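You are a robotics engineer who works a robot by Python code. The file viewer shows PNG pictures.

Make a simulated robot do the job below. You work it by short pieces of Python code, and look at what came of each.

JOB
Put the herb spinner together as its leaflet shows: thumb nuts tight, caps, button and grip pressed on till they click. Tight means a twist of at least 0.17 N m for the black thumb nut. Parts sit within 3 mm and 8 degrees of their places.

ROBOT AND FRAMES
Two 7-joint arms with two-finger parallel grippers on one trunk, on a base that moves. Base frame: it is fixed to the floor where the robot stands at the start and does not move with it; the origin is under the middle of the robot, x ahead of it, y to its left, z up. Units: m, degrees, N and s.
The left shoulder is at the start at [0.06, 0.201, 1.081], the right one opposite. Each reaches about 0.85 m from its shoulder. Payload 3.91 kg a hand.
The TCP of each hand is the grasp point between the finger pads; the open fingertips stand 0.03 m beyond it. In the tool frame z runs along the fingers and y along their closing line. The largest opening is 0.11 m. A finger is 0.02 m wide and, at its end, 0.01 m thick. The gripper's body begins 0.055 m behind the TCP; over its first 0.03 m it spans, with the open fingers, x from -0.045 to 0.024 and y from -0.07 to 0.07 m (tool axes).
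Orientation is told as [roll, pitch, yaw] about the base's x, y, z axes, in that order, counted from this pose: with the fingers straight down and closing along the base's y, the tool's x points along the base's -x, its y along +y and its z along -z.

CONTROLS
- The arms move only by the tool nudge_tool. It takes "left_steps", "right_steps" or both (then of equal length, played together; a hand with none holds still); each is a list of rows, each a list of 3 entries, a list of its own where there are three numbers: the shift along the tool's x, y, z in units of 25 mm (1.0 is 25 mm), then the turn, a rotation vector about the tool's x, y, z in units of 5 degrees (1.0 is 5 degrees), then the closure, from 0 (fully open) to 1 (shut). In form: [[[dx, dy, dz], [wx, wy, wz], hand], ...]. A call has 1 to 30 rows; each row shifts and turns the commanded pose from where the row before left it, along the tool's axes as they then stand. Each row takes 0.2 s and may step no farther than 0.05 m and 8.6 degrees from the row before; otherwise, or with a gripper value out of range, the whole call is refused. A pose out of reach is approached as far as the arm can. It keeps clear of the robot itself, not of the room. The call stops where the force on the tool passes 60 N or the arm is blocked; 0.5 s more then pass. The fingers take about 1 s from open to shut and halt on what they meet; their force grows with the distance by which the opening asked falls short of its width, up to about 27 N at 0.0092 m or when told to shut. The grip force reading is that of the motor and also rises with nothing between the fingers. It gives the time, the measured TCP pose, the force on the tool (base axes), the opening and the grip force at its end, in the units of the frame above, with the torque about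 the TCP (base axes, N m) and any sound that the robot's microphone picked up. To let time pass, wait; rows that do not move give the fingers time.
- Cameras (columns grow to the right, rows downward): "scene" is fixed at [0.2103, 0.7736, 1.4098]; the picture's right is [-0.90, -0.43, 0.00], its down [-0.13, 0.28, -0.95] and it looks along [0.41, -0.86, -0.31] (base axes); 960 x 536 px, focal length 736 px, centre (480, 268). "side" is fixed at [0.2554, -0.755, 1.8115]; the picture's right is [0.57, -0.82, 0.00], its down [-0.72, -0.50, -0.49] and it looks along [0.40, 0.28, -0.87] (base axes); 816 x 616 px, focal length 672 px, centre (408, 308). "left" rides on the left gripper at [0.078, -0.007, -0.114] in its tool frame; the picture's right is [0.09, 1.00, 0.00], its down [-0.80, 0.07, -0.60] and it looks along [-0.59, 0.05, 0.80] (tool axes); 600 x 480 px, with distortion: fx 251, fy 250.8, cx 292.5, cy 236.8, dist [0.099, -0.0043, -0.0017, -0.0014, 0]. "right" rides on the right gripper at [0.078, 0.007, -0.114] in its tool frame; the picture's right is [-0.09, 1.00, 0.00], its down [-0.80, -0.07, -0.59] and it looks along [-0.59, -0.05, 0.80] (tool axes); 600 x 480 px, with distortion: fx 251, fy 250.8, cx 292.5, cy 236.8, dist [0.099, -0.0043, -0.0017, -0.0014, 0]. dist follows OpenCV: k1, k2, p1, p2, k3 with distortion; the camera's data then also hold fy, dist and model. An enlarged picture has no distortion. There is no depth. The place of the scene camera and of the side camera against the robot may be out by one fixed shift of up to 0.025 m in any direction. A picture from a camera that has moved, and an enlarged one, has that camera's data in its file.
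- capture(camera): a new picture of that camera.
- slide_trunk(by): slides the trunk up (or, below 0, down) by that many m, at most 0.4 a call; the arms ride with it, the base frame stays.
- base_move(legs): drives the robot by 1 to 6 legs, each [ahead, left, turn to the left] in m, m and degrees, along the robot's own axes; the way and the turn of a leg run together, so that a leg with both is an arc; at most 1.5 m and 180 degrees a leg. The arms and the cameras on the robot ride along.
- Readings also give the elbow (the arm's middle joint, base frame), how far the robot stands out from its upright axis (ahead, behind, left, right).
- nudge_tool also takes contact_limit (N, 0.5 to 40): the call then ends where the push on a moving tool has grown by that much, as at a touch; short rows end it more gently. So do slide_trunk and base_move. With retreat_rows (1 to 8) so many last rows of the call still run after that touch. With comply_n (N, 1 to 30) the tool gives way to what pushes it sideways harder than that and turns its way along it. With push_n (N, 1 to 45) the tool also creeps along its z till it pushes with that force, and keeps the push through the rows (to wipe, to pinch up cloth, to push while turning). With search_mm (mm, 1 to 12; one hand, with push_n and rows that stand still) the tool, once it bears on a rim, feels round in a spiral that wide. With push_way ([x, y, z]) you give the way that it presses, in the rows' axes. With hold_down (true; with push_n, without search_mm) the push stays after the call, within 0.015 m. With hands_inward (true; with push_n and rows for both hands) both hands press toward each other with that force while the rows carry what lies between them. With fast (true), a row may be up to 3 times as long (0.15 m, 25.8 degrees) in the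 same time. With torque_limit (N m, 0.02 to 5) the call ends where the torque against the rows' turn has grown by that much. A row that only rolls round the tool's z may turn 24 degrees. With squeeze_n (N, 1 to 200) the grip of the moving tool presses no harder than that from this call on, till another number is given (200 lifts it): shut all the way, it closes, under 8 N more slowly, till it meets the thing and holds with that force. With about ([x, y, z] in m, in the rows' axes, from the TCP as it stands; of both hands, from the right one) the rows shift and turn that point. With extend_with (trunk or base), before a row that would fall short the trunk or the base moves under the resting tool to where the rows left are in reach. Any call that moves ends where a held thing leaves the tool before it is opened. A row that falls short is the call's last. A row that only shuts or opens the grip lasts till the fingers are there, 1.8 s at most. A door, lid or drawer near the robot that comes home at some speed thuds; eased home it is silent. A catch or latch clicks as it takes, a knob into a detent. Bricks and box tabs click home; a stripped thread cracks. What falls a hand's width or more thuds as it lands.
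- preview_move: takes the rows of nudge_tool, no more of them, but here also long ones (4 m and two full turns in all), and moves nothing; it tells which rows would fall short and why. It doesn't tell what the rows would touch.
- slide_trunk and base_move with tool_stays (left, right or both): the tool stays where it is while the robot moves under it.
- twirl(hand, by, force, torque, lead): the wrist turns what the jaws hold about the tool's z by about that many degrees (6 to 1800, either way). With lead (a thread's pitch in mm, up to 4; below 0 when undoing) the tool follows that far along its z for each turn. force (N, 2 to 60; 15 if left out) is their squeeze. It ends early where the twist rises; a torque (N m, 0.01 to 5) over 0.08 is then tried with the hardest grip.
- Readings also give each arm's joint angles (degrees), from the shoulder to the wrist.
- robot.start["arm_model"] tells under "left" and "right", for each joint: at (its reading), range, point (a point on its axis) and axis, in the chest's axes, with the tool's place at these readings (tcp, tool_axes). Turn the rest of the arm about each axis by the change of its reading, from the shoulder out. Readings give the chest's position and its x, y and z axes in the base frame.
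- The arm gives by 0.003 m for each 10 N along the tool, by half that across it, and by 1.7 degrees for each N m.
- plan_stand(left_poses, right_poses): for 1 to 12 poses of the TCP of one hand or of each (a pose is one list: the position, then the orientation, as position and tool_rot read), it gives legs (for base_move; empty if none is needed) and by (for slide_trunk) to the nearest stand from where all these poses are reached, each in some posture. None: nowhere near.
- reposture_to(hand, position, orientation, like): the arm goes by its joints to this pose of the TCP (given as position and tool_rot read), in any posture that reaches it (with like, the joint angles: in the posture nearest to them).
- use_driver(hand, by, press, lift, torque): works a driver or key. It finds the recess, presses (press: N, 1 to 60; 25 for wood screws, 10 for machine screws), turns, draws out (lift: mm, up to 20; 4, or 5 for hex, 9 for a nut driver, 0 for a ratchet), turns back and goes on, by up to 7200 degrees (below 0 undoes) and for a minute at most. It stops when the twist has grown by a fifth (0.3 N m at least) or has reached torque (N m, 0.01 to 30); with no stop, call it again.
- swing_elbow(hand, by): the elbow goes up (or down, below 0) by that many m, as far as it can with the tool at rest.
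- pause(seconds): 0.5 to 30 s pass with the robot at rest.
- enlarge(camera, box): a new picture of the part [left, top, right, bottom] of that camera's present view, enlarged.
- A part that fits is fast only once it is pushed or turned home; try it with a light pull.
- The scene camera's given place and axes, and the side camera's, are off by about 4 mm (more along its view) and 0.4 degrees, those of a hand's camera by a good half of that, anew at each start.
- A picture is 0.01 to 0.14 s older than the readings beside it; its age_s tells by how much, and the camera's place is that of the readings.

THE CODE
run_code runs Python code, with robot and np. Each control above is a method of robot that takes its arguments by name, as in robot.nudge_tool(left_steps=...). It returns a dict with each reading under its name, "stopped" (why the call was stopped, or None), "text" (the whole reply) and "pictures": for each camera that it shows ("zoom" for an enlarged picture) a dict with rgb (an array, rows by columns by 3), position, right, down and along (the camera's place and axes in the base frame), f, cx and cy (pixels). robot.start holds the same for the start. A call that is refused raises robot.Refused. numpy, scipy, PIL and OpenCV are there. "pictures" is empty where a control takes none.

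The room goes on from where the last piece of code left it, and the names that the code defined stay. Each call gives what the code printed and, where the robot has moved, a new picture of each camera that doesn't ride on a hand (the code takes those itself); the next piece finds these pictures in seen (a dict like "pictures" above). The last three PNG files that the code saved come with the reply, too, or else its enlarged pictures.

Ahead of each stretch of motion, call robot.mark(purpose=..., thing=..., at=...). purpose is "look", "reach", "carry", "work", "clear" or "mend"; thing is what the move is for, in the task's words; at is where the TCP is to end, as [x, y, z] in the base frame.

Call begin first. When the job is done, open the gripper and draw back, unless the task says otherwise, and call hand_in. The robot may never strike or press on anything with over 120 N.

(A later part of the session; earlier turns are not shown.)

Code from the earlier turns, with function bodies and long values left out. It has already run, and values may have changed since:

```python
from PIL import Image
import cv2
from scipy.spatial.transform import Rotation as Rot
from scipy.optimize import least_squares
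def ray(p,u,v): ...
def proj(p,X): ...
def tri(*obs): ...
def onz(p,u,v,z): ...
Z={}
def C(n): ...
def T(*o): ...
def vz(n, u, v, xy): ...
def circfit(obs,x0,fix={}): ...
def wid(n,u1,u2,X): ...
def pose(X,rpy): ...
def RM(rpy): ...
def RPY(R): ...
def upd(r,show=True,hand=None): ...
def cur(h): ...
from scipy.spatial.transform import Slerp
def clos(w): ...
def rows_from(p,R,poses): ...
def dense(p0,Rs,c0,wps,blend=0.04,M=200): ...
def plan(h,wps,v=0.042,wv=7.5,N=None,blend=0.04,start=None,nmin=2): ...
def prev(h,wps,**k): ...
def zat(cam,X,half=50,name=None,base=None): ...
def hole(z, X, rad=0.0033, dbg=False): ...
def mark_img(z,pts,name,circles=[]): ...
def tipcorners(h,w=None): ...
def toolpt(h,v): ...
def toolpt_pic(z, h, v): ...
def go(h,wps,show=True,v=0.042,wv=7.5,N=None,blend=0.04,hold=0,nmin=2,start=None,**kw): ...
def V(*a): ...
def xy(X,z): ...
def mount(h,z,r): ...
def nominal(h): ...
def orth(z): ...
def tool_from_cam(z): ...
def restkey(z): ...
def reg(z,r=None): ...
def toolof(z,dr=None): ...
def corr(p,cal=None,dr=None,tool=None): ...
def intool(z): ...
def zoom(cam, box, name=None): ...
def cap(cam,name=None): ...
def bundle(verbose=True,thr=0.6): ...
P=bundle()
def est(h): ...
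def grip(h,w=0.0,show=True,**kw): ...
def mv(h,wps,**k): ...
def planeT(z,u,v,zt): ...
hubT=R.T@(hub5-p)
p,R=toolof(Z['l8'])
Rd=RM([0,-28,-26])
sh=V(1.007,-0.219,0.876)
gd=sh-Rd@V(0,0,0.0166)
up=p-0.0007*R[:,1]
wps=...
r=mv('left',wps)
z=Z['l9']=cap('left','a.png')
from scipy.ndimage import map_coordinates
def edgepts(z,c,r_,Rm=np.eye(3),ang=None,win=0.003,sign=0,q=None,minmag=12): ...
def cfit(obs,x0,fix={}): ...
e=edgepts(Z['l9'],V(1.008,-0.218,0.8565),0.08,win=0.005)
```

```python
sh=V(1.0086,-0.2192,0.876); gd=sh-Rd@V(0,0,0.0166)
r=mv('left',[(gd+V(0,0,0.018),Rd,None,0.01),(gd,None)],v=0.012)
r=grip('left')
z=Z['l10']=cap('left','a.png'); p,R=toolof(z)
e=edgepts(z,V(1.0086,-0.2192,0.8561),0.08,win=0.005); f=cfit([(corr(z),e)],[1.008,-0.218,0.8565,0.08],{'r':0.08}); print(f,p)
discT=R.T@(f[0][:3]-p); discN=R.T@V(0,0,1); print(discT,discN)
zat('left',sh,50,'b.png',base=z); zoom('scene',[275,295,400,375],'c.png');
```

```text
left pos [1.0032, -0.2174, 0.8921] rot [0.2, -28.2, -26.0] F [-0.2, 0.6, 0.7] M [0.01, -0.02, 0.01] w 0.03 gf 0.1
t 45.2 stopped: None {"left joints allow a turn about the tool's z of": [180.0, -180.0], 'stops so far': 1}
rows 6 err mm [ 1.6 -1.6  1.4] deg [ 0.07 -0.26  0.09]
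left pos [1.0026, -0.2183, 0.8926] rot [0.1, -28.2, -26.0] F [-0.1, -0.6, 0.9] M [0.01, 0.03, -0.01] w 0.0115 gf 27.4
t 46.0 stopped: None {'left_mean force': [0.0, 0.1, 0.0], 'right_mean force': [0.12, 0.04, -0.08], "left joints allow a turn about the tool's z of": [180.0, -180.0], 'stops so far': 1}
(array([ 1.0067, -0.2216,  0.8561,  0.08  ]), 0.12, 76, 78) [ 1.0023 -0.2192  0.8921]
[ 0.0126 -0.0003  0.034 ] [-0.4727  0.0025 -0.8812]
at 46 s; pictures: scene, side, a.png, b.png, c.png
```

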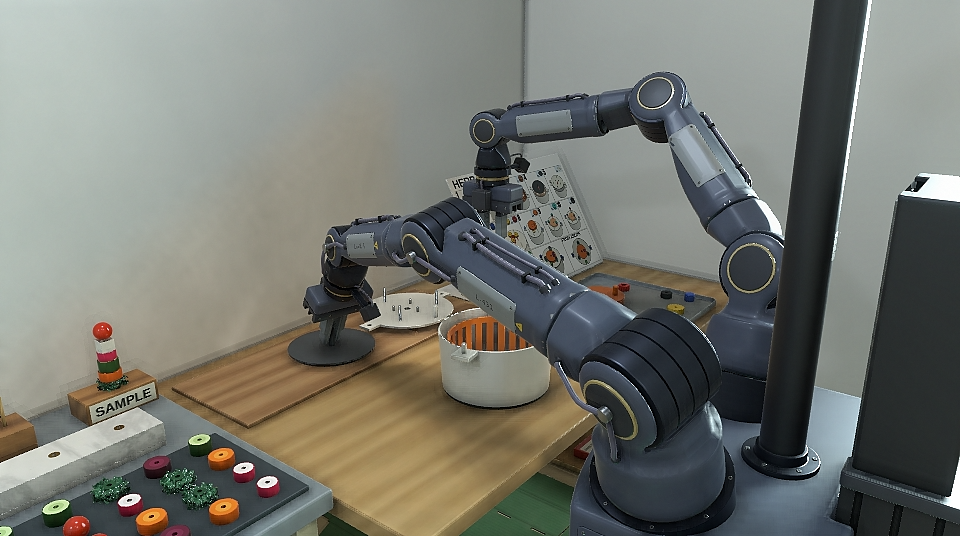

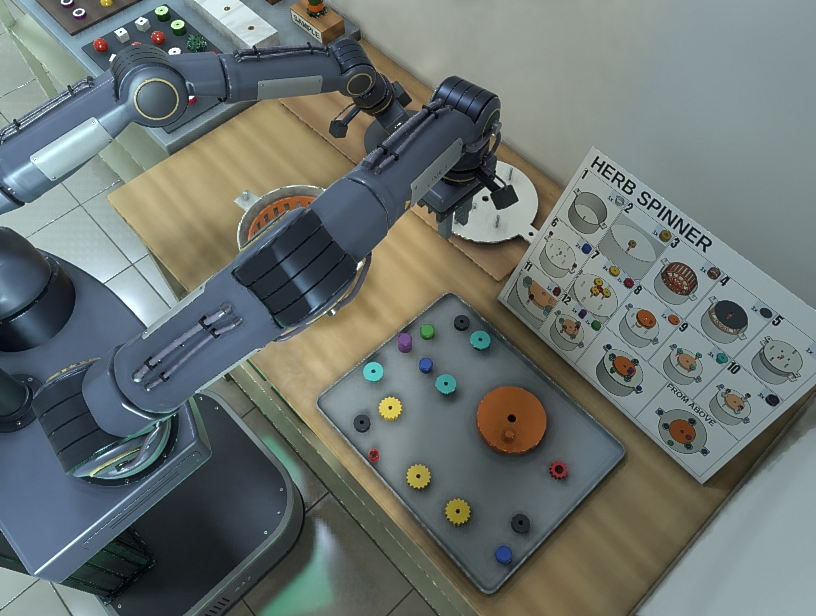

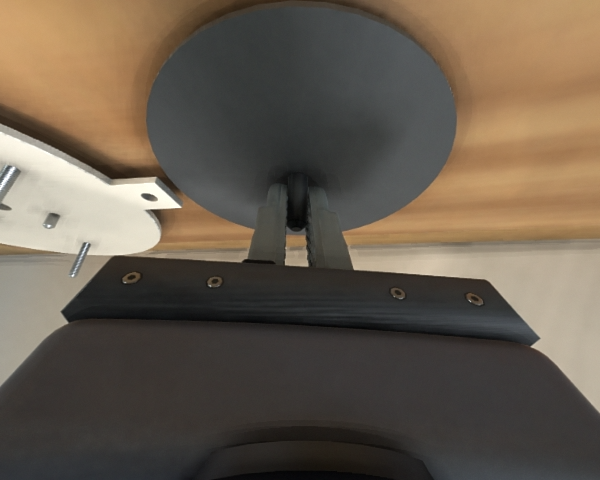

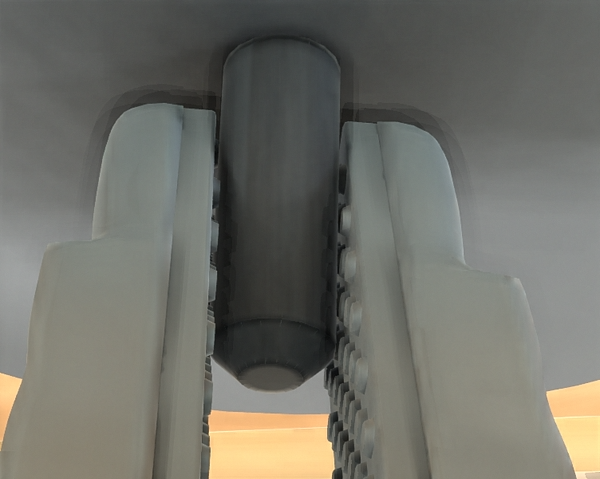

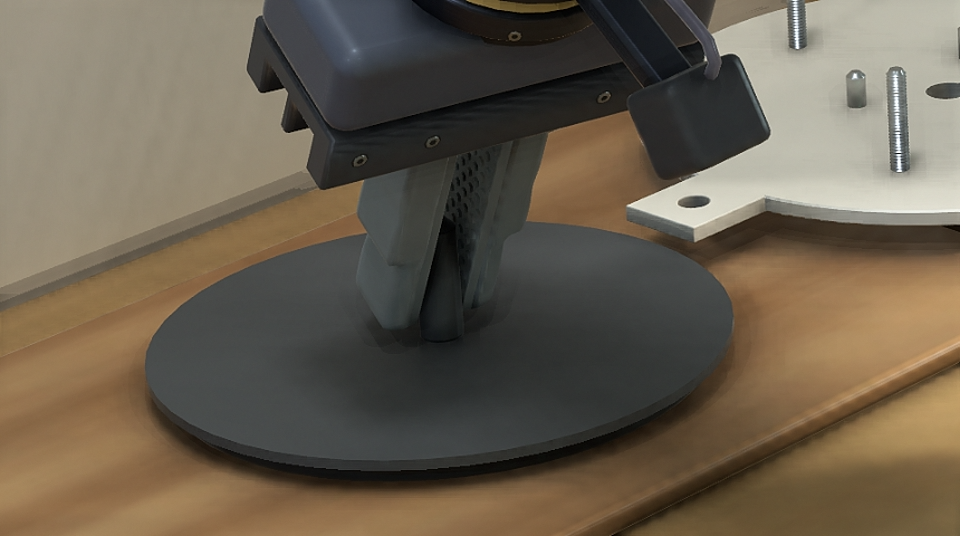

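```python
e=edgepts(Z['c9'],V(0.679,-0.2345,0.9435),0.0945,ang=np.arange(-60,140,3.),win=0.002,sign=-1); print(cfit([(C('c9'),e)],[0.679,-0.2345,0.9435,0.0945],{'z':0.9435,'r':0.0945}), onz(C('c9'),331.5,261,0.9598))
p,R=toolof(Z['l10']); BC=V(0.6795,-0.235,0)
t=xy(BC,0.972)-R@discT
robot.mark(purpose="carry",thing="disc",at=[float(t[0]),float(t[1]),0.971])
wps=[(p+V(-0.003,0.005,0.035),None,None,0.02),(V(0.88,-0.215,1.035),None,None,0.06),(xy(t,1.035),None,None,0.02),(t,None)]
print(prev('left',wps))
r=mv('left',wps,v=0.036); print(r['left_joint angles'])
z=Z['l11']=cap('left','a.png'); p,R=toolof(z); print(p,p+R@discT,R@discN)
Z['c11']=zoom('scene',[415,270,585,400],'b.png');
```

```text
(array([ 0.6779, -0.2348,  0.9435,  0.0945]), 0.22, 57, 63) [ 0.6806 -0.1264  0.9598]
(12, 'every row is in reach')
left pos [0.677, -0.231, 1.0076] rot [0.2, -28.2, -26.0] F [0.0, 1.1, -1.3] M [0.0, 0.02, -0.02] w 0.0114 gf 26.7
t 49.3 stopped: None {"left joints allow a turn about the tool's z of": [250.0, -200.0], 'stops so far': 1}
rows 14 err mm [ 1.9  1.6 -0.4] deg [ 0.03 -0.01  0.02]
[-59.3, 39.7, -22.3, 105.3, -29.4, 27.6, 48.8]
[ 0.677  -0.2313  1.0076] [ 0.6814 -0.2336  0.9716] [-0.0012 -0.0012  1.    ]
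at 49 s; pictures: scene, side, a.png, b.png
```

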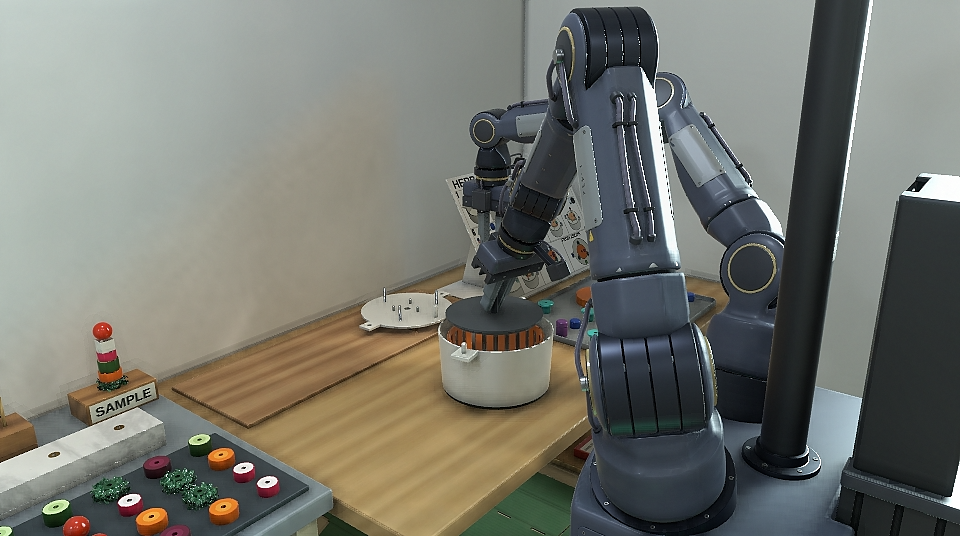

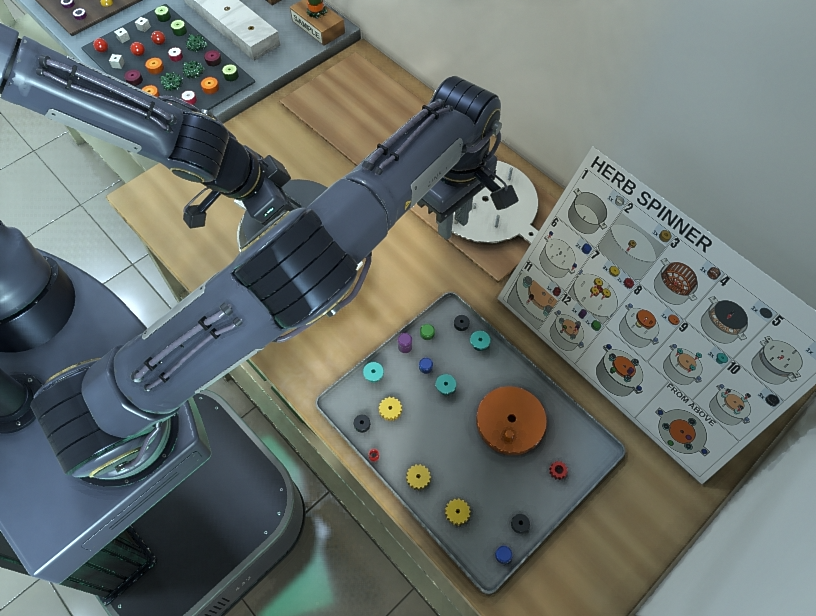

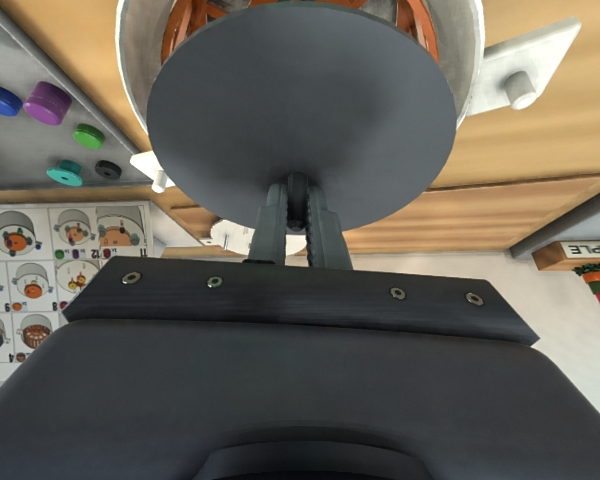

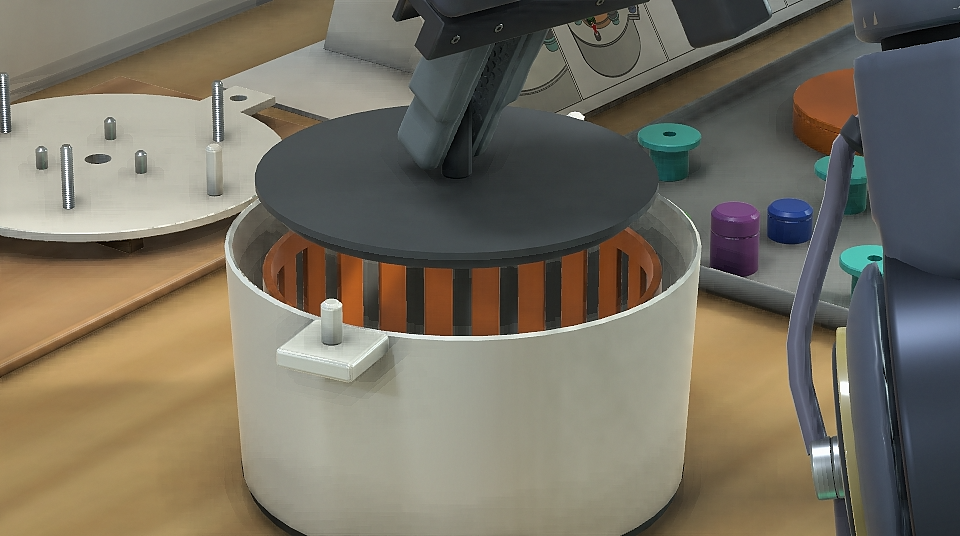

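```python
z=Z['l11']; q=C('l11')
e=edgepts(z,V(0.6814,-0.2336,0.9716),0.08,win=0.003); print('disc L',cfit([(q,e)],[0.68,-0.234,0.9716,0.08],{'r':0.08}))
Z['l11a']=zoom('left',[105,0,225,96]); Z['l11b']=zoom('left',[385,0,545,128]); Z['l11c']=zoom('left',[110,130,210,210])
Image.fromarray(np.hstack([Z['l11a']['rgb'],Z['l11b']['rgb']])).save('a.png'); Image.fromarray(Z['l11c']['rgb']).save('b.png')
q=C('c11')
e=edgepts(Z['c11'],V(0.6814,-0.2336,0.9716),0.08,win=0.004,ang=np.r_[0:50:2.,180:360:2.],sign=1); print('disc C',cfit([(q,e)],[0.68,-0.234,0.9716,0.08],{'r':0.0797}),cfit([(q,e)],[0.68,-0.234,0.9716,0.08],{'z':0.9716}))
e=edgepts(Z['c11'],V(0.678,-0.2348,0.9435),0.0945,ang=np.r_[-10:40:2.,180:240:2.],win=0.002,sign=-1); print('bowl C',cfit([(q,e)],[0.679,-0.2345,0.9435,0.0945],{'z':0.9435}))
print('basket C',cfit([(q,[(262.5,271),(662.5,267),(275,245),(290,231),(640,237),(652,249),(656,287),(269,289)])],[0.679,-0.2345,0.9315,0.08],{'r':0.0797}))
print(onz(q,331.5,302,0.9598),onz(q,576,115,0.9598))
```

```text
disc L (array([ 0.6814, -0.2334,  0.9716,  0.08  ]), 0.16, 84, 92)
disc C (array([ 0.6807, -0.2349,  0.9711,  0.0797]), 0.17, 54, 64) (array([ 0.6802, -0.2339,  0.9716,  0.0796]), 0.17, 54, 64)
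bowl C (array([ 0.6779, -0.235 ,  0.9435,  0.0944]), 0.1, 46, 47)
basket C (array([ 0.683 , -0.2454,  0.9267,  0.0797]), 0.12, 7, 8)
[ 0.6807 -0.1267  0.9598] [ 0.6743 -0.3431  0.9598]
at 49 s; pictures: a.png, b.png
```

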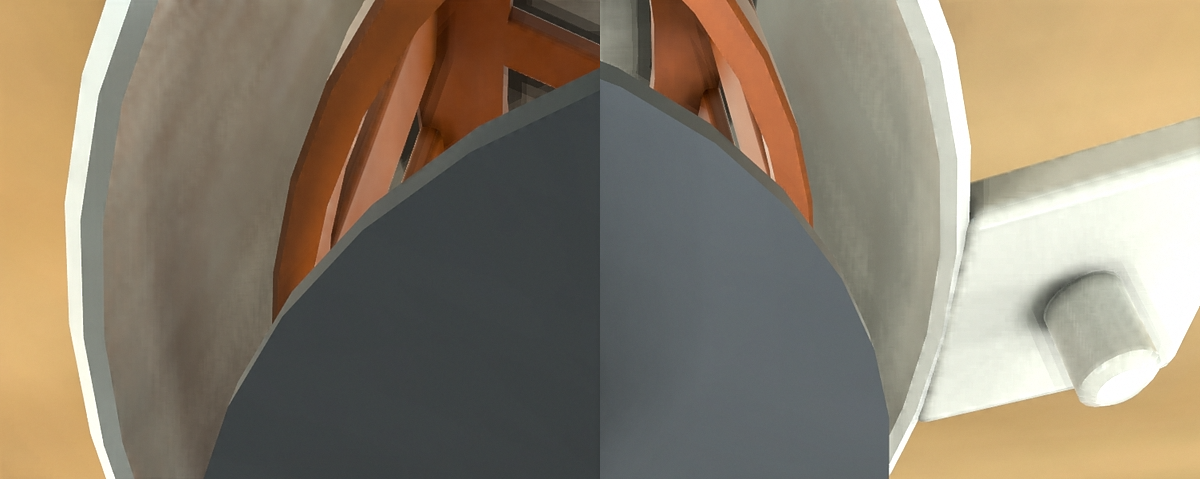

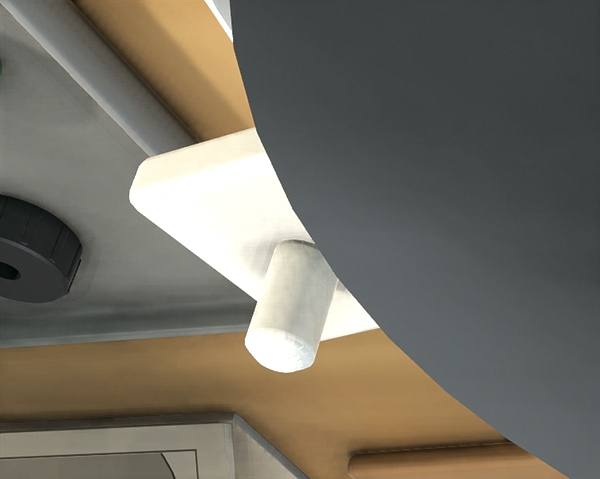

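```python
qa,qb,qc=C('l11a'),C('l11b'),C('c11')
bw=[(qa,[(64,210),(72,120),(93,10),(69,325),(85,420)]),(qb,[(371,150),(355,50),(369,210)])]
print('bowl L',cfit(bw,[0.679,-0.2345,0.9435,0.0945],{'r':0.0947}),cfit(bw,[0.679,-0.2345,0.9435,0.0945],{'z':0.9435}))
bk=[(qa,[(273,280),(290,182),(330,80),(380,3)]),(qb,[(211,215),(197,125),(168,55),(136,2)])]
print('bask L',cfit(bk,[0.679,-0.2345,0.9315,0.08],{'r':0.0798}),cfit(bk,[0.679,-0.2345,0.9315,0.08],{'z':0.9315}))
cc=[(qc,[(262.5,271),(662.5,267),(275,245),(290,231),(640,237),(652,249),(656,287),(269,289)])]
print('bask C',cfit(cc,[0.679,-0.2345,0.9315,0.08],{'z':0.9315}))
print('pinL',onz(qb,526,384,0.9605),'pinR',onz(C('l11c'),279,360,0.9605))
```

```text
bowl L (array([ 0.6789, -0.2346,  0.9435,  0.0947]), 0.11, 8, 8) (array([ 0.6789, -0.2346,  0.9435,  0.0947]), 0.11, 8, 8)
bask L (array([ 0.6796, -0.2343,  0.9324,  0.0798]), 0.09, 8, 8) (array([ 0.6803, -0.2346,  0.9315,  0.0803]), 0.09, 8, 8)
bask C (array([ 0.6784, -0.2354,  0.9315,  0.0789]), 0.12, 7, 8)
pinL [ 0.6817 -0.1256  0.9605] pinR [ 0.6766 -0.3432  0.9605]
at 49 s; pictures: none, as the robot has not moved
```

```python
p,R=toolof(Z['l11']); t=p+V(-0.002,-0.001,0)
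r=mv('left',[(t+V(0,0,-0.015),None,None,0.004),(t+V(0,0,-0.0385),None)],v=0.005,contact_limit=3.5)
z=Z['l12']=cap('left','a.png'); p,R=toolof(z); c=p+R@discT; print(p,c)
e=edgepts(z,c,0.08,win=0.002); print('disc L',cfit([(corr(z),e)],list(c)+[0.08],{'r':0.08}))
e=edgepts(z,V(0.6789,-0.2346,0.9435),0.0947,win=0.002,sign=-1); print('bowl L',cfit([(corr(z),e)],[0.679,-0.2346,0.9435,0.0947],{'r':0.0947}))
Z['c12']=zoom('scene',[415,290,585,380],'b.png'); zoom('left',[200,0,400,100],'c.png');
```

```text
left pos [0.6743, -0.2333, 0.9712] rot [0.2, -28.2, -26.0] F [0.1, 0.2, 0.1] M [-0.02, -0.02, 0.04] w 0.0114 gf 27.1
t 51.8 stopped: stopped in row 10 (left hand): the force on the tool changed by as much as was asked; the commanded pose now lies on the row's line, as far along as the tool got {"left joints allow a turn about the tool's z of": [250.0, -200.0], 'stops so far': 1, 'stopped in row 10 (left hand)': "the force on the tool changed by as much as was asked; the commanded pose now lies on the row's line, as far along as the tool got"}
rows 10 err mm [-0.7 -1.   2.1] deg [-0.04  0.06 -0.08]
[ 0.6746 -0.233   0.9717] [ 0.6789 -0.2354  0.9357]
disc L (array([ 0.6791, -0.2352,  0.9354,  0.08  ]), 0.26, 34, 36)
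bowl L (array([ 0.6792, -0.2355,  0.9442,  0.0947]), 0.1, 48, 48)
at 52 s; pictures: scene, side, a.png, b.png, c.png
```

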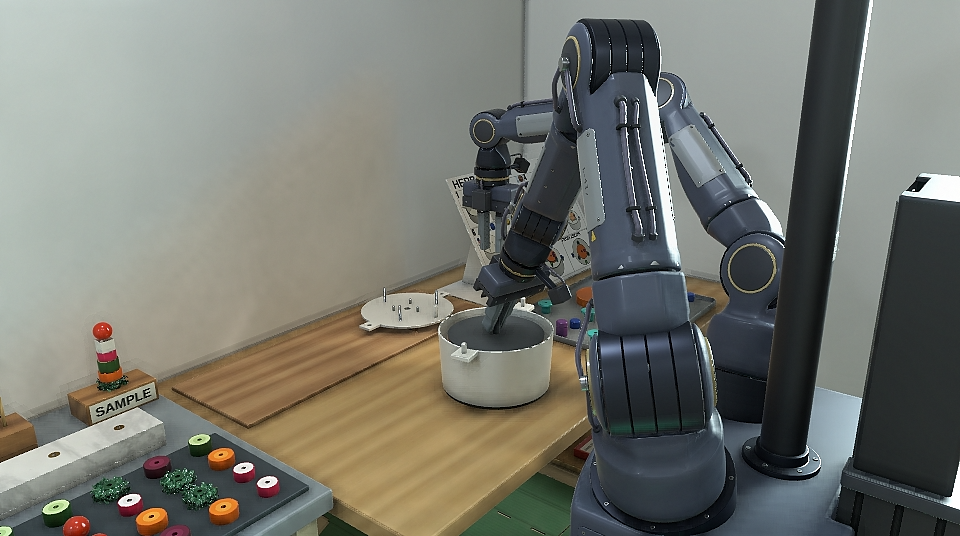

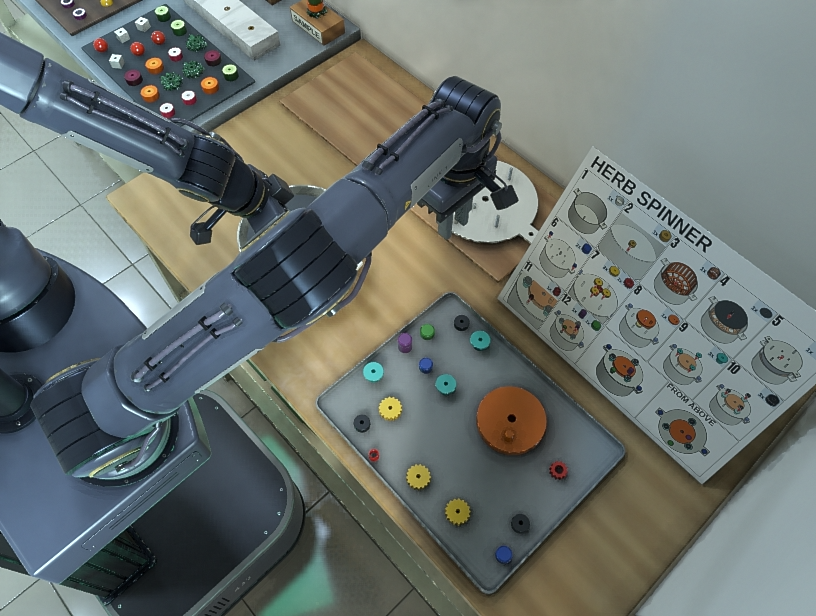

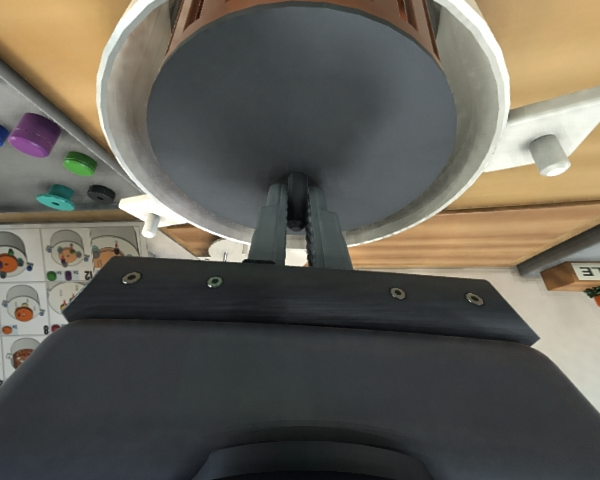

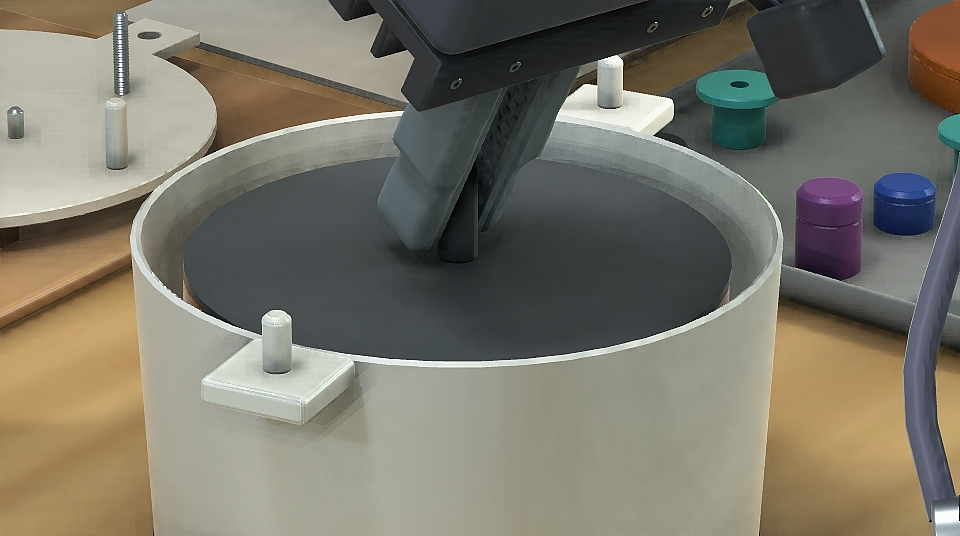

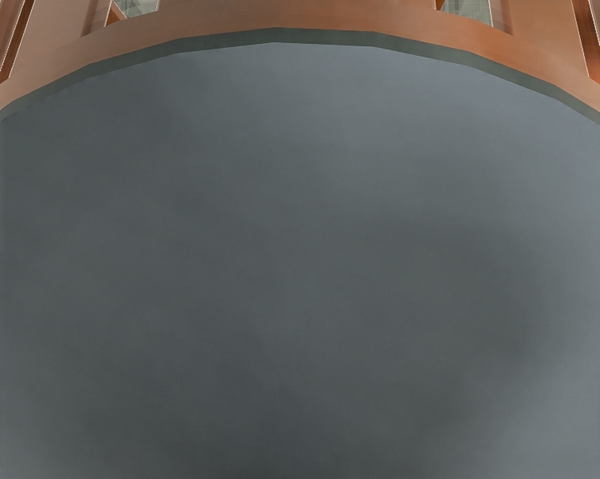

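```python
robot.mark(purpose="clear",thing="disc",at=[0.78,0.02,1.08])
grip('left',0.028,show=False)
p,R=est('left')
r=mv('left',[(p+V(-0.005,0.002,0.065),None,None,0.03),(V(0.78,0.02,1.08),None,0.0)])
po=P['post']; lc=P['lidc']; ylid=np.degrees(np.arctan2(*(lc-po)[1::-1]))+90; print(ylid)
robot.mark(purpose="reach",thing="lid",at=[float(po[0]),float(po[1]),0.895])
r=mv('right',[(xy(po,0.975),[0,0,ylid],None,0.03),(xy(po,0.928),None)]); print(r['right_joint angles'])
z=Z['r13']=cap('right','a.png'); Z['r13a']=zat('right',po,50,base=z); mark_img(Z['r13a'],list(P.values())+[xy(po,0.8624)],'b.png')
Z['r13b']=zat('right',lc,90,base=z); mark_img(Z['r13b'],list(P.values()),'c.png')
```

```text
left pos [0.7824, 0.0207, 1.0764] rot [0.3, -28.0, -26.5] F [1.0, 0.7, 0.5] M [0.01, 0.0, 0.03] w 0.11 gf 0.1
t 56.6 stopped: None {"left joints allow a turn about the tool's z of": [180.0, -240.0], 'stops so far': 1}
rows 10 err mm [ 2.4  0.7 -3.6] deg [ 0.02  0.16 -0.52]
78.73077083847176
right pos [0.888, -0.4093, 0.9272] rot [0.1, -0.1, 78.8] F [-0.5, -0.3, -0.8] M [-0.01, 0.01, -0.01] w 0.0258 gf 0.0
t 58.9 stopped: None {"right joints allow a turn about the tool's z of": [260.0, -90.0], 'stops so far': 1}
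rows 6 err mm [-1.2 -0.1 -0.8] deg [0.12 0.08 0.07]
[2.9, 71.8, 18.9, 29.7, -38.2, 82.6, -80.4]
at 59 s; pictures: scene, side, a.png, b.png, c.png
```

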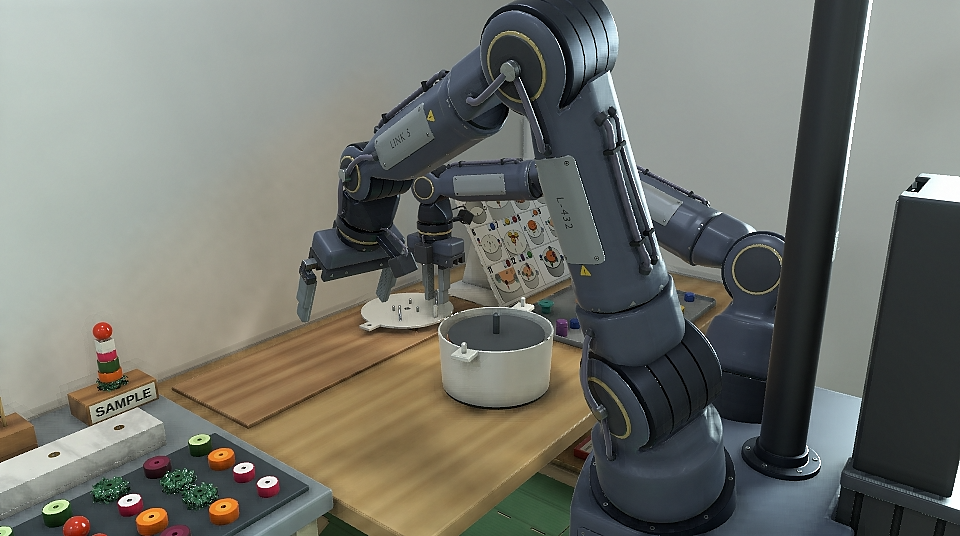

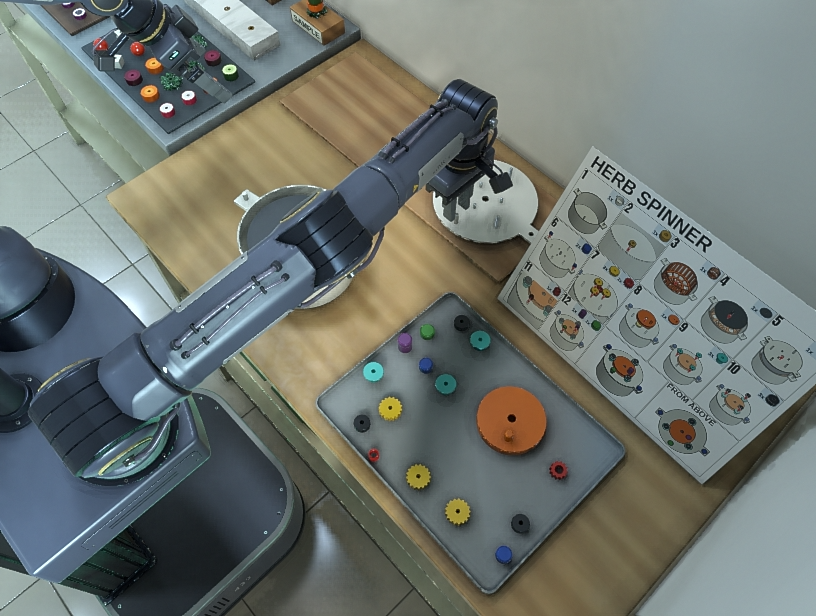

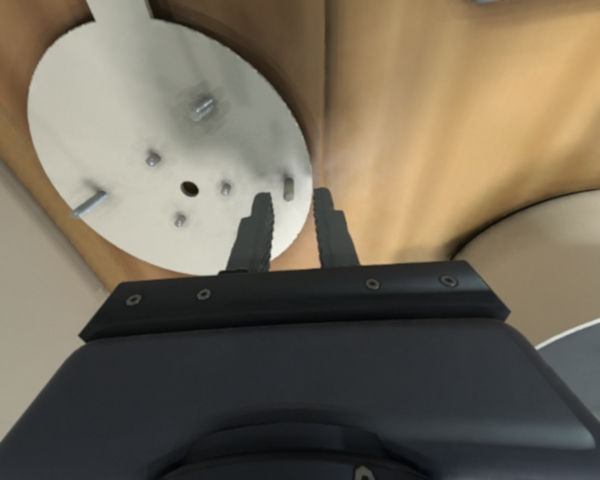

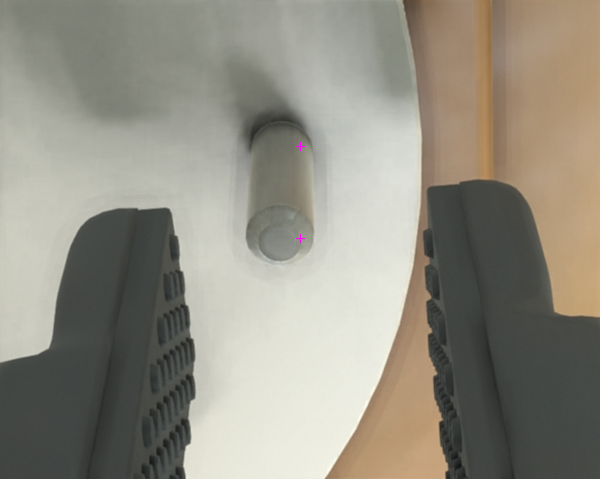

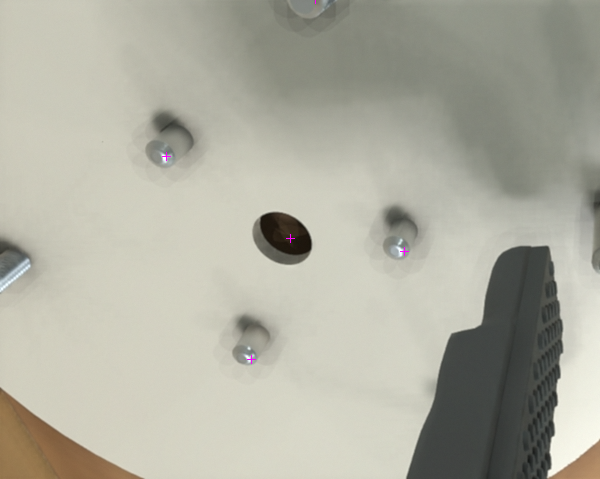

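```python
a=np.arctan2(*(P['lidhL']-P['lidhR'])[1::-1])-np.pi/2; Rl=Rot.from_euler('z',a).as_matrix(); print(np.degrees(a))
for k in ['post','pinA','pinB','pinC','studA','studB','studC','lidhL','lidhR']:
    v=Rl.T@(P[k]-P['lidc']); print(k,np.round(v*1000,1),round(np.hypot(*v[:2])*1000,1))
print('post',onz(C('r13a'),279.5,242,0.8876),'hole',onz(C('r13b'),282.5,238,0.8624))
e=edgepts(Z['r13'],P['lidc']+V(0.002,0,0),0.095,win=0.004,sign=-1); print(cfit([(C('r13'),e)],list(P['lidc'])+[0.095],{'r':0.0948}))
print(toolof(Z['r13'])[0])
Z['c13']=zoom('scene',[435,290,565,370],'a.png'); Z['s13']=zoom('side',[225,175,361,277],'b.png')
Z['r13c']=zat('right',P['studC'],50,'c.png',base=Z['r13'])
```

```text
-11.381564479275793
post [-76.8  -0.2  24.9] 76.8
pinA [-29.    0.2  10.9] 29.0
pinB [14.  25.1 11. ] 28.7
pinC [ 14.  -25.   10.9] 28.6
studA [-32.   55.1  31.9] 63.7
studB [63.4  0.1 31.8] 63.4
studC [-32.1 -55.   31.7] 63.6
lidhL [ -0.2 108.6  -0. ] 108.6
lidhR [  -0.2 -108.6   -0.1] 108.6
post [ 0.8916 -0.4095  0.8876] hole [ 0.9661 -0.4246  0.8624]
(array([ 0.9671, -0.4242,  0.8602,  0.0948]), 0.1, 101, 102)
[ 0.8886 -0.4096  0.9272]
at 59 s; pictures: a.png, b.png, c.png
```

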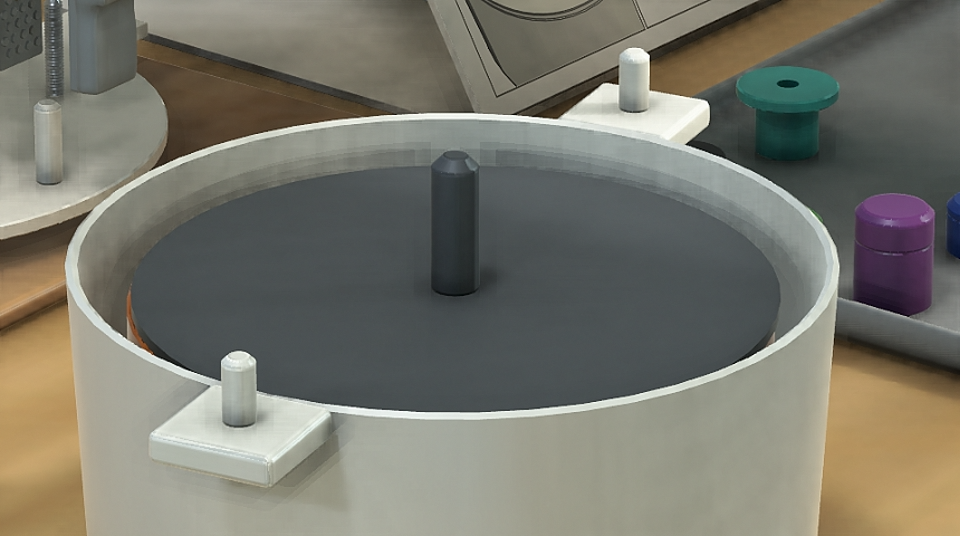

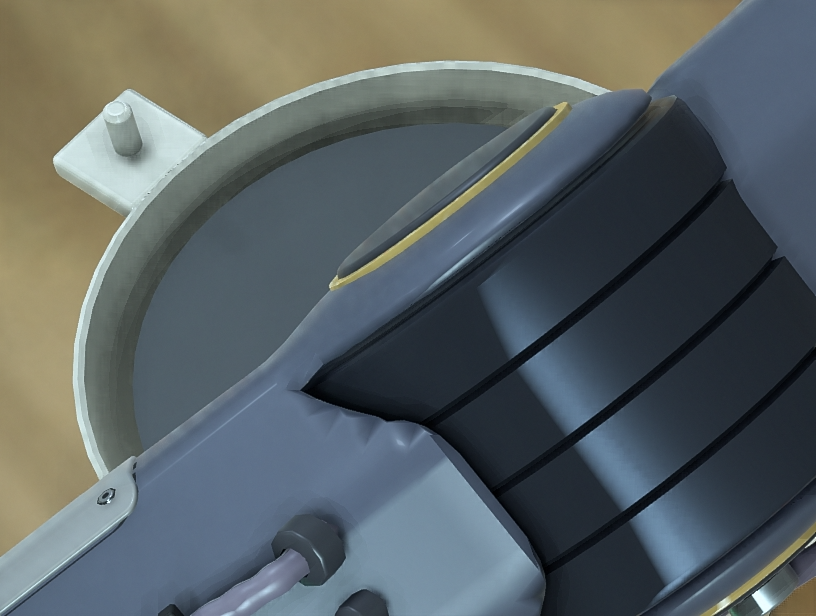

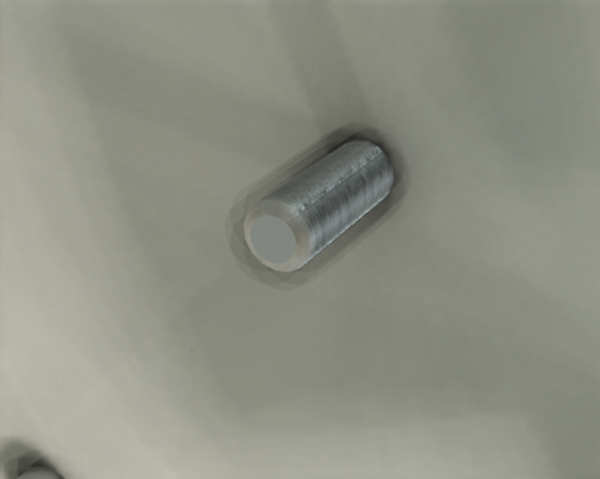

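```python
q=C('c13'); pl_=onz(q,238.5,355,0.9603); pr_=onz(q,634.5,50.5,0.9603); print(pl_,pr_,(pl_+pr_)/2,np.degrees(np.arctan2(*(pl_-pr_)[1::-1])),T(('c13',238.5,355),('s13',116,107)))
print('shaft',vz('c13',455,155,(pl_+pr_)/2),vz('c13',456,287,(pl_+pr_)/2))
po2=onz(C('r13a'),279.5,242,0.8866); print(po2)
r=mv('right',[(xy(po2,0.912),[0,0,78.7],None,0.01),(xy(po2,0.894),None)],v=0.012)
r=grip('right')
z=Z['r14']=cap('right','a.png'); p,R=toolof(z); print(p)
Z['r14a']=zat('right',xy(po2,0.875),50,'b.png',base=z); Z['r14b']=zat('right',lc,110,'c.png',base=z)
```

```text
[ 0.6807 -0.1265  0.9603] [ 0.6748 -0.3432  0.9603] [ 0.6777 -0.2349  0.9603] 88.46128642173194 (array([ 0.6808, -0.1263,  0.9605]), [0.25350009904347487, 0.25350009904336573])
shaft (np.float64(0.9697786459176749), np.float64(-0.000832261894154073)) (np.float64(0.934979508996909), np.float64(-0.0011120216009596544))
[ 0.8917 -0.409   0.8866]
right pos [0.89, -0.4117, 0.8958] rot [0.2, -0.1, 78.8] F [0.3, 0.3, -0.2] M [0.0, -0.02, 0.03] w 0.0258 gf 0.0
t 60.1 stopped: None {"right joints allow a turn about the tool's z of": [260.0, -90.0], 'stops so far': 1}
rows 5 err mm [-1.7 -2.7  1.8] deg [0.14 0.18 0.1 ]
right pos [0.8903, -0.4121, 0.896] rot [0.1, 0.1, 78.6] F [-0.6, -0.7, 0.9] M [0.06, -0.02, -0.05] w 0.0074 gf 26.8
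t 60.9 stopped: None {'left_mean force': [-0.06, -0.12, -0.13], 'right_mean force': [-0.04, -0.05, 0.16], "right joints allow a turn about the tool's z of": [260.0, -90.0], 'stops so far': 1}
[ 0.891  -0.4118  0.8953]
at 61 s; pictures: scene, side, a.png, b.png, c.png
```

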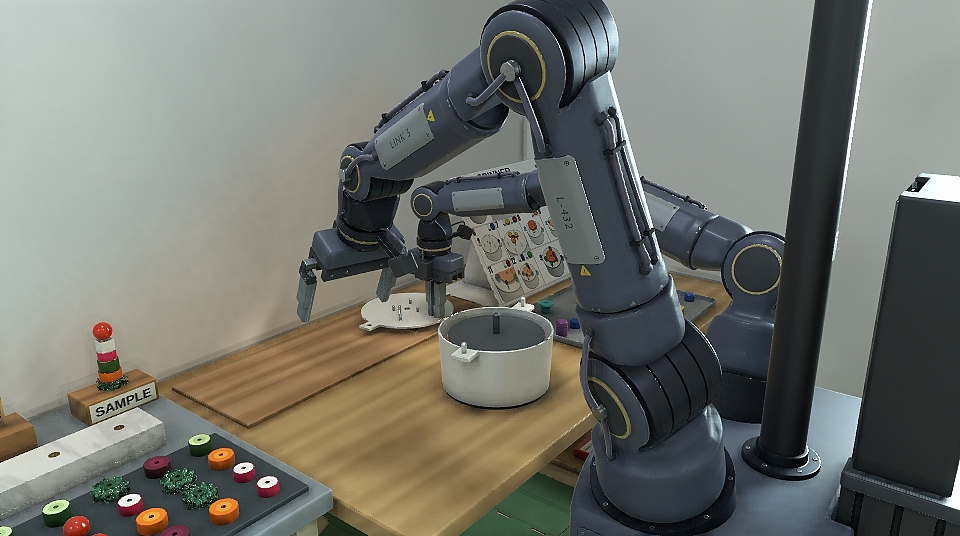

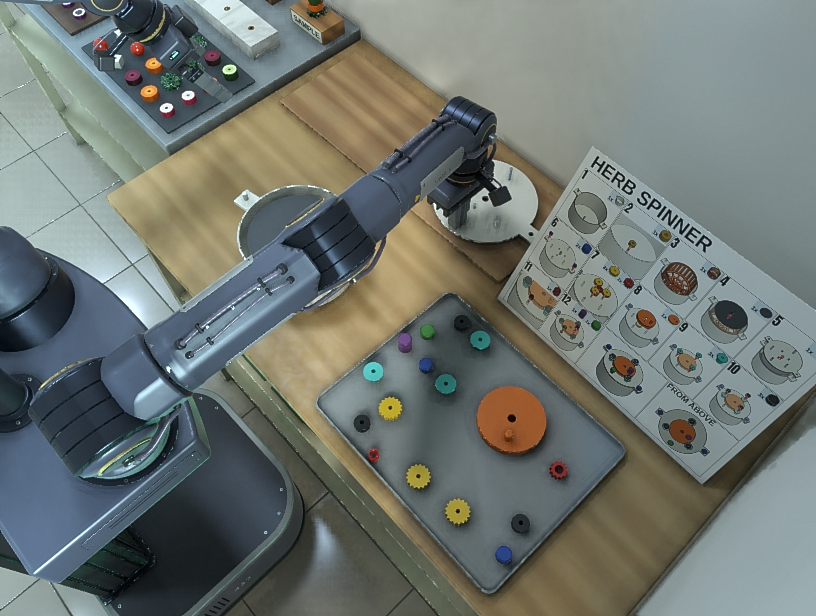

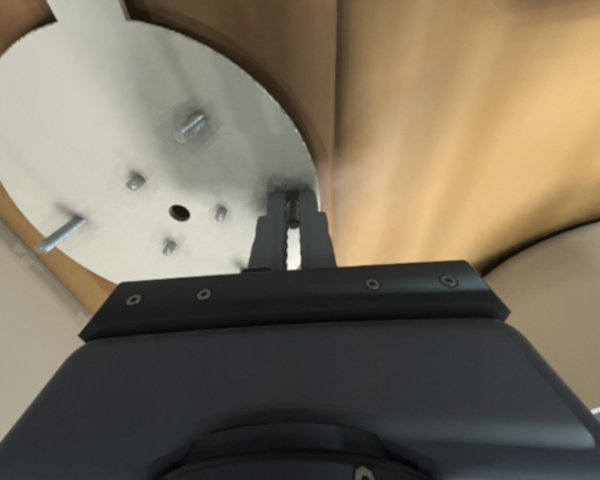

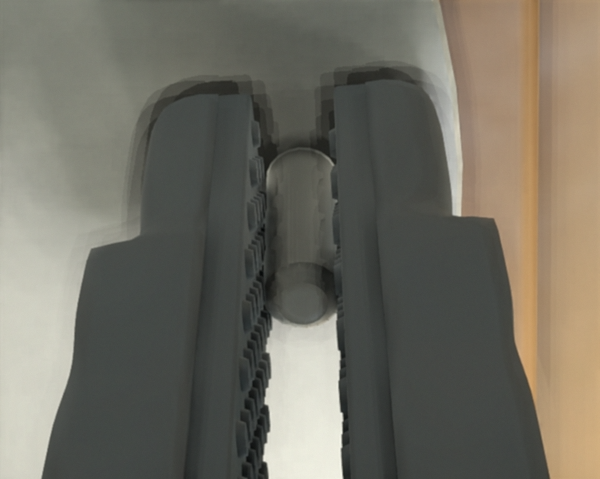

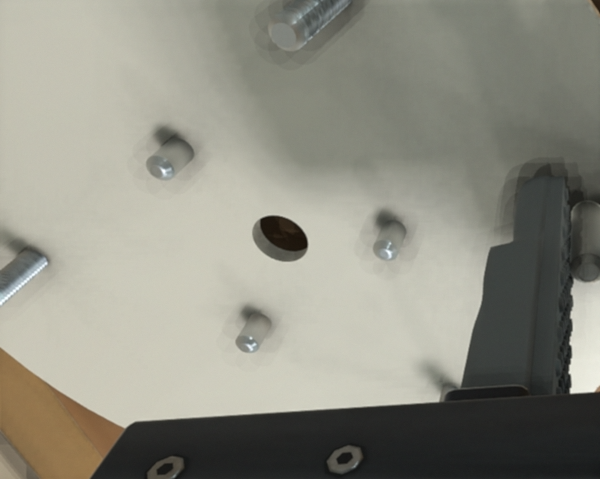

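```python
LID={'c':V(0,0,0),'post':V(-0.077,0,0.025),'pinA':V(-0.0288,0,0.0112),'pinB':V(0.0144,0.025,0.0112),'pinC':V(0.0144,-0.025,0.0112),
     'studA':V(-0.0318,0.0551,0.032),'studB':V(0.0636,0,0.032),'studC':V(-0.0318,-0.0551,0.032),'hL':V(0,0.1088,0),'hR':V(0,-0.1088,0)}
def lidfit(obs,c0,R0_,tiltsig=3.0,qs=None):
    def res(x):
        Rr=Rot.from_rotvec(x[3:]).as_matrix()@R0_; r=[]
        for n,k,u,v in obs:
            q=C(n) if qs is None else qs[n]; X=x[:3]+Rr@(LID[k] if isinstance(k,str) else k); r+=list((proj(q,X)-[u,v])*np.linalg.norm(X-q['position'])/q['f']*1000/0.25)
        return r+list(np.degrees(x[3:5])/tiltsig)
    s=least_squares(res,np.r_[c0,0,0,0],x_scale=0.001); Rr=Rot.from_rotvec(s.x[3:]).as_matrix()@R0_
    print('lid',s.x[:3],np.round(Rot.from_matrix(Rr).as_euler('xyz',degrees=True),2),'res',np.round(s.fun[:-2]*0.25,1))
    return s.x[:3],Rr
c,Rr=lidfit([('r14b','c',280,238),('r14b','pinA',387,250),('r14b','pinB',247,343),('r14b','pinC',160,168),('r14b','studC',283,36),('r14a','post',302,302)],lc,Rl,0.2)
p,R=toolof(Z['r14']); lidT=R.T@(c-p); lidR=R.T@Rr; print(lidT)
BC=V(0.6787,-0.2349,0); Rgoal=Rot.from_euler('z',-1.5,degrees=True).as_matrix(); Rt=Rgoal@lidR.T; t=xy(BC,0.992)-Rt@lidT; print(t,RPY(Rt))
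robot.mark(purpose="carry",thing="lid",at=[float(t[0]),float(t[1]),0.981])
wps=[(p+V(-0.006,0.004,0.04),None,None,0.02),(p+V(-0.06,0.035,0.145),None,None,0.05),(t+V(0,0,0.016),Rt,None,0.015),(t,None)]
print(prev('right',wps))
r=mv('right',wps,v=0.03); print(r['right_joint angles'])
z=Z['r15']=cap('right','a.png'); print(toolof(z)[0])
Z['c15']=zoom('scene',[425,265,585,385],'b.png'); Z['s15']=zoom('side',[225,165,385,305],'c.png')
```

```text
lid [ 0.9671 -0.424   0.8601] [ -0.17   0.28 -11.45] res [ 0.5 -0.6 -0.7  0.4 -0.2  0.4 -0.1  0.3  0.4 -0.1  0.1 -0.4]
[-0.0033 -0.0769  0.0352]
[ 0.6015 -0.2362  1.0268] [-0.2346 -0.0629 88.4942]
(13, 'every row is in reach')
right pos [0.6008, -0.2335, 1.0274] rot [-0.2, 0.0, 88.7] F [0.5, -0.9, -1.3] M [0.0, 0.19, -0.01] w 0.0074 gf 27.3
t 64.8 stopped: None {"right joints allow a turn about the tool's z of": [310.0, -150.0], 'stops so far': 1}
rows 17 err mm [-0.7  2.7  0.6] deg [-0.06  0.04  0.21]
[-4.6, 23.3, 28.2, 111.8, -31.8, 62.6, -49.4]
[ 0.601  -0.2343  1.0275]
at 65 s; pictures: scene, side, a.png, b.png, c.png
```

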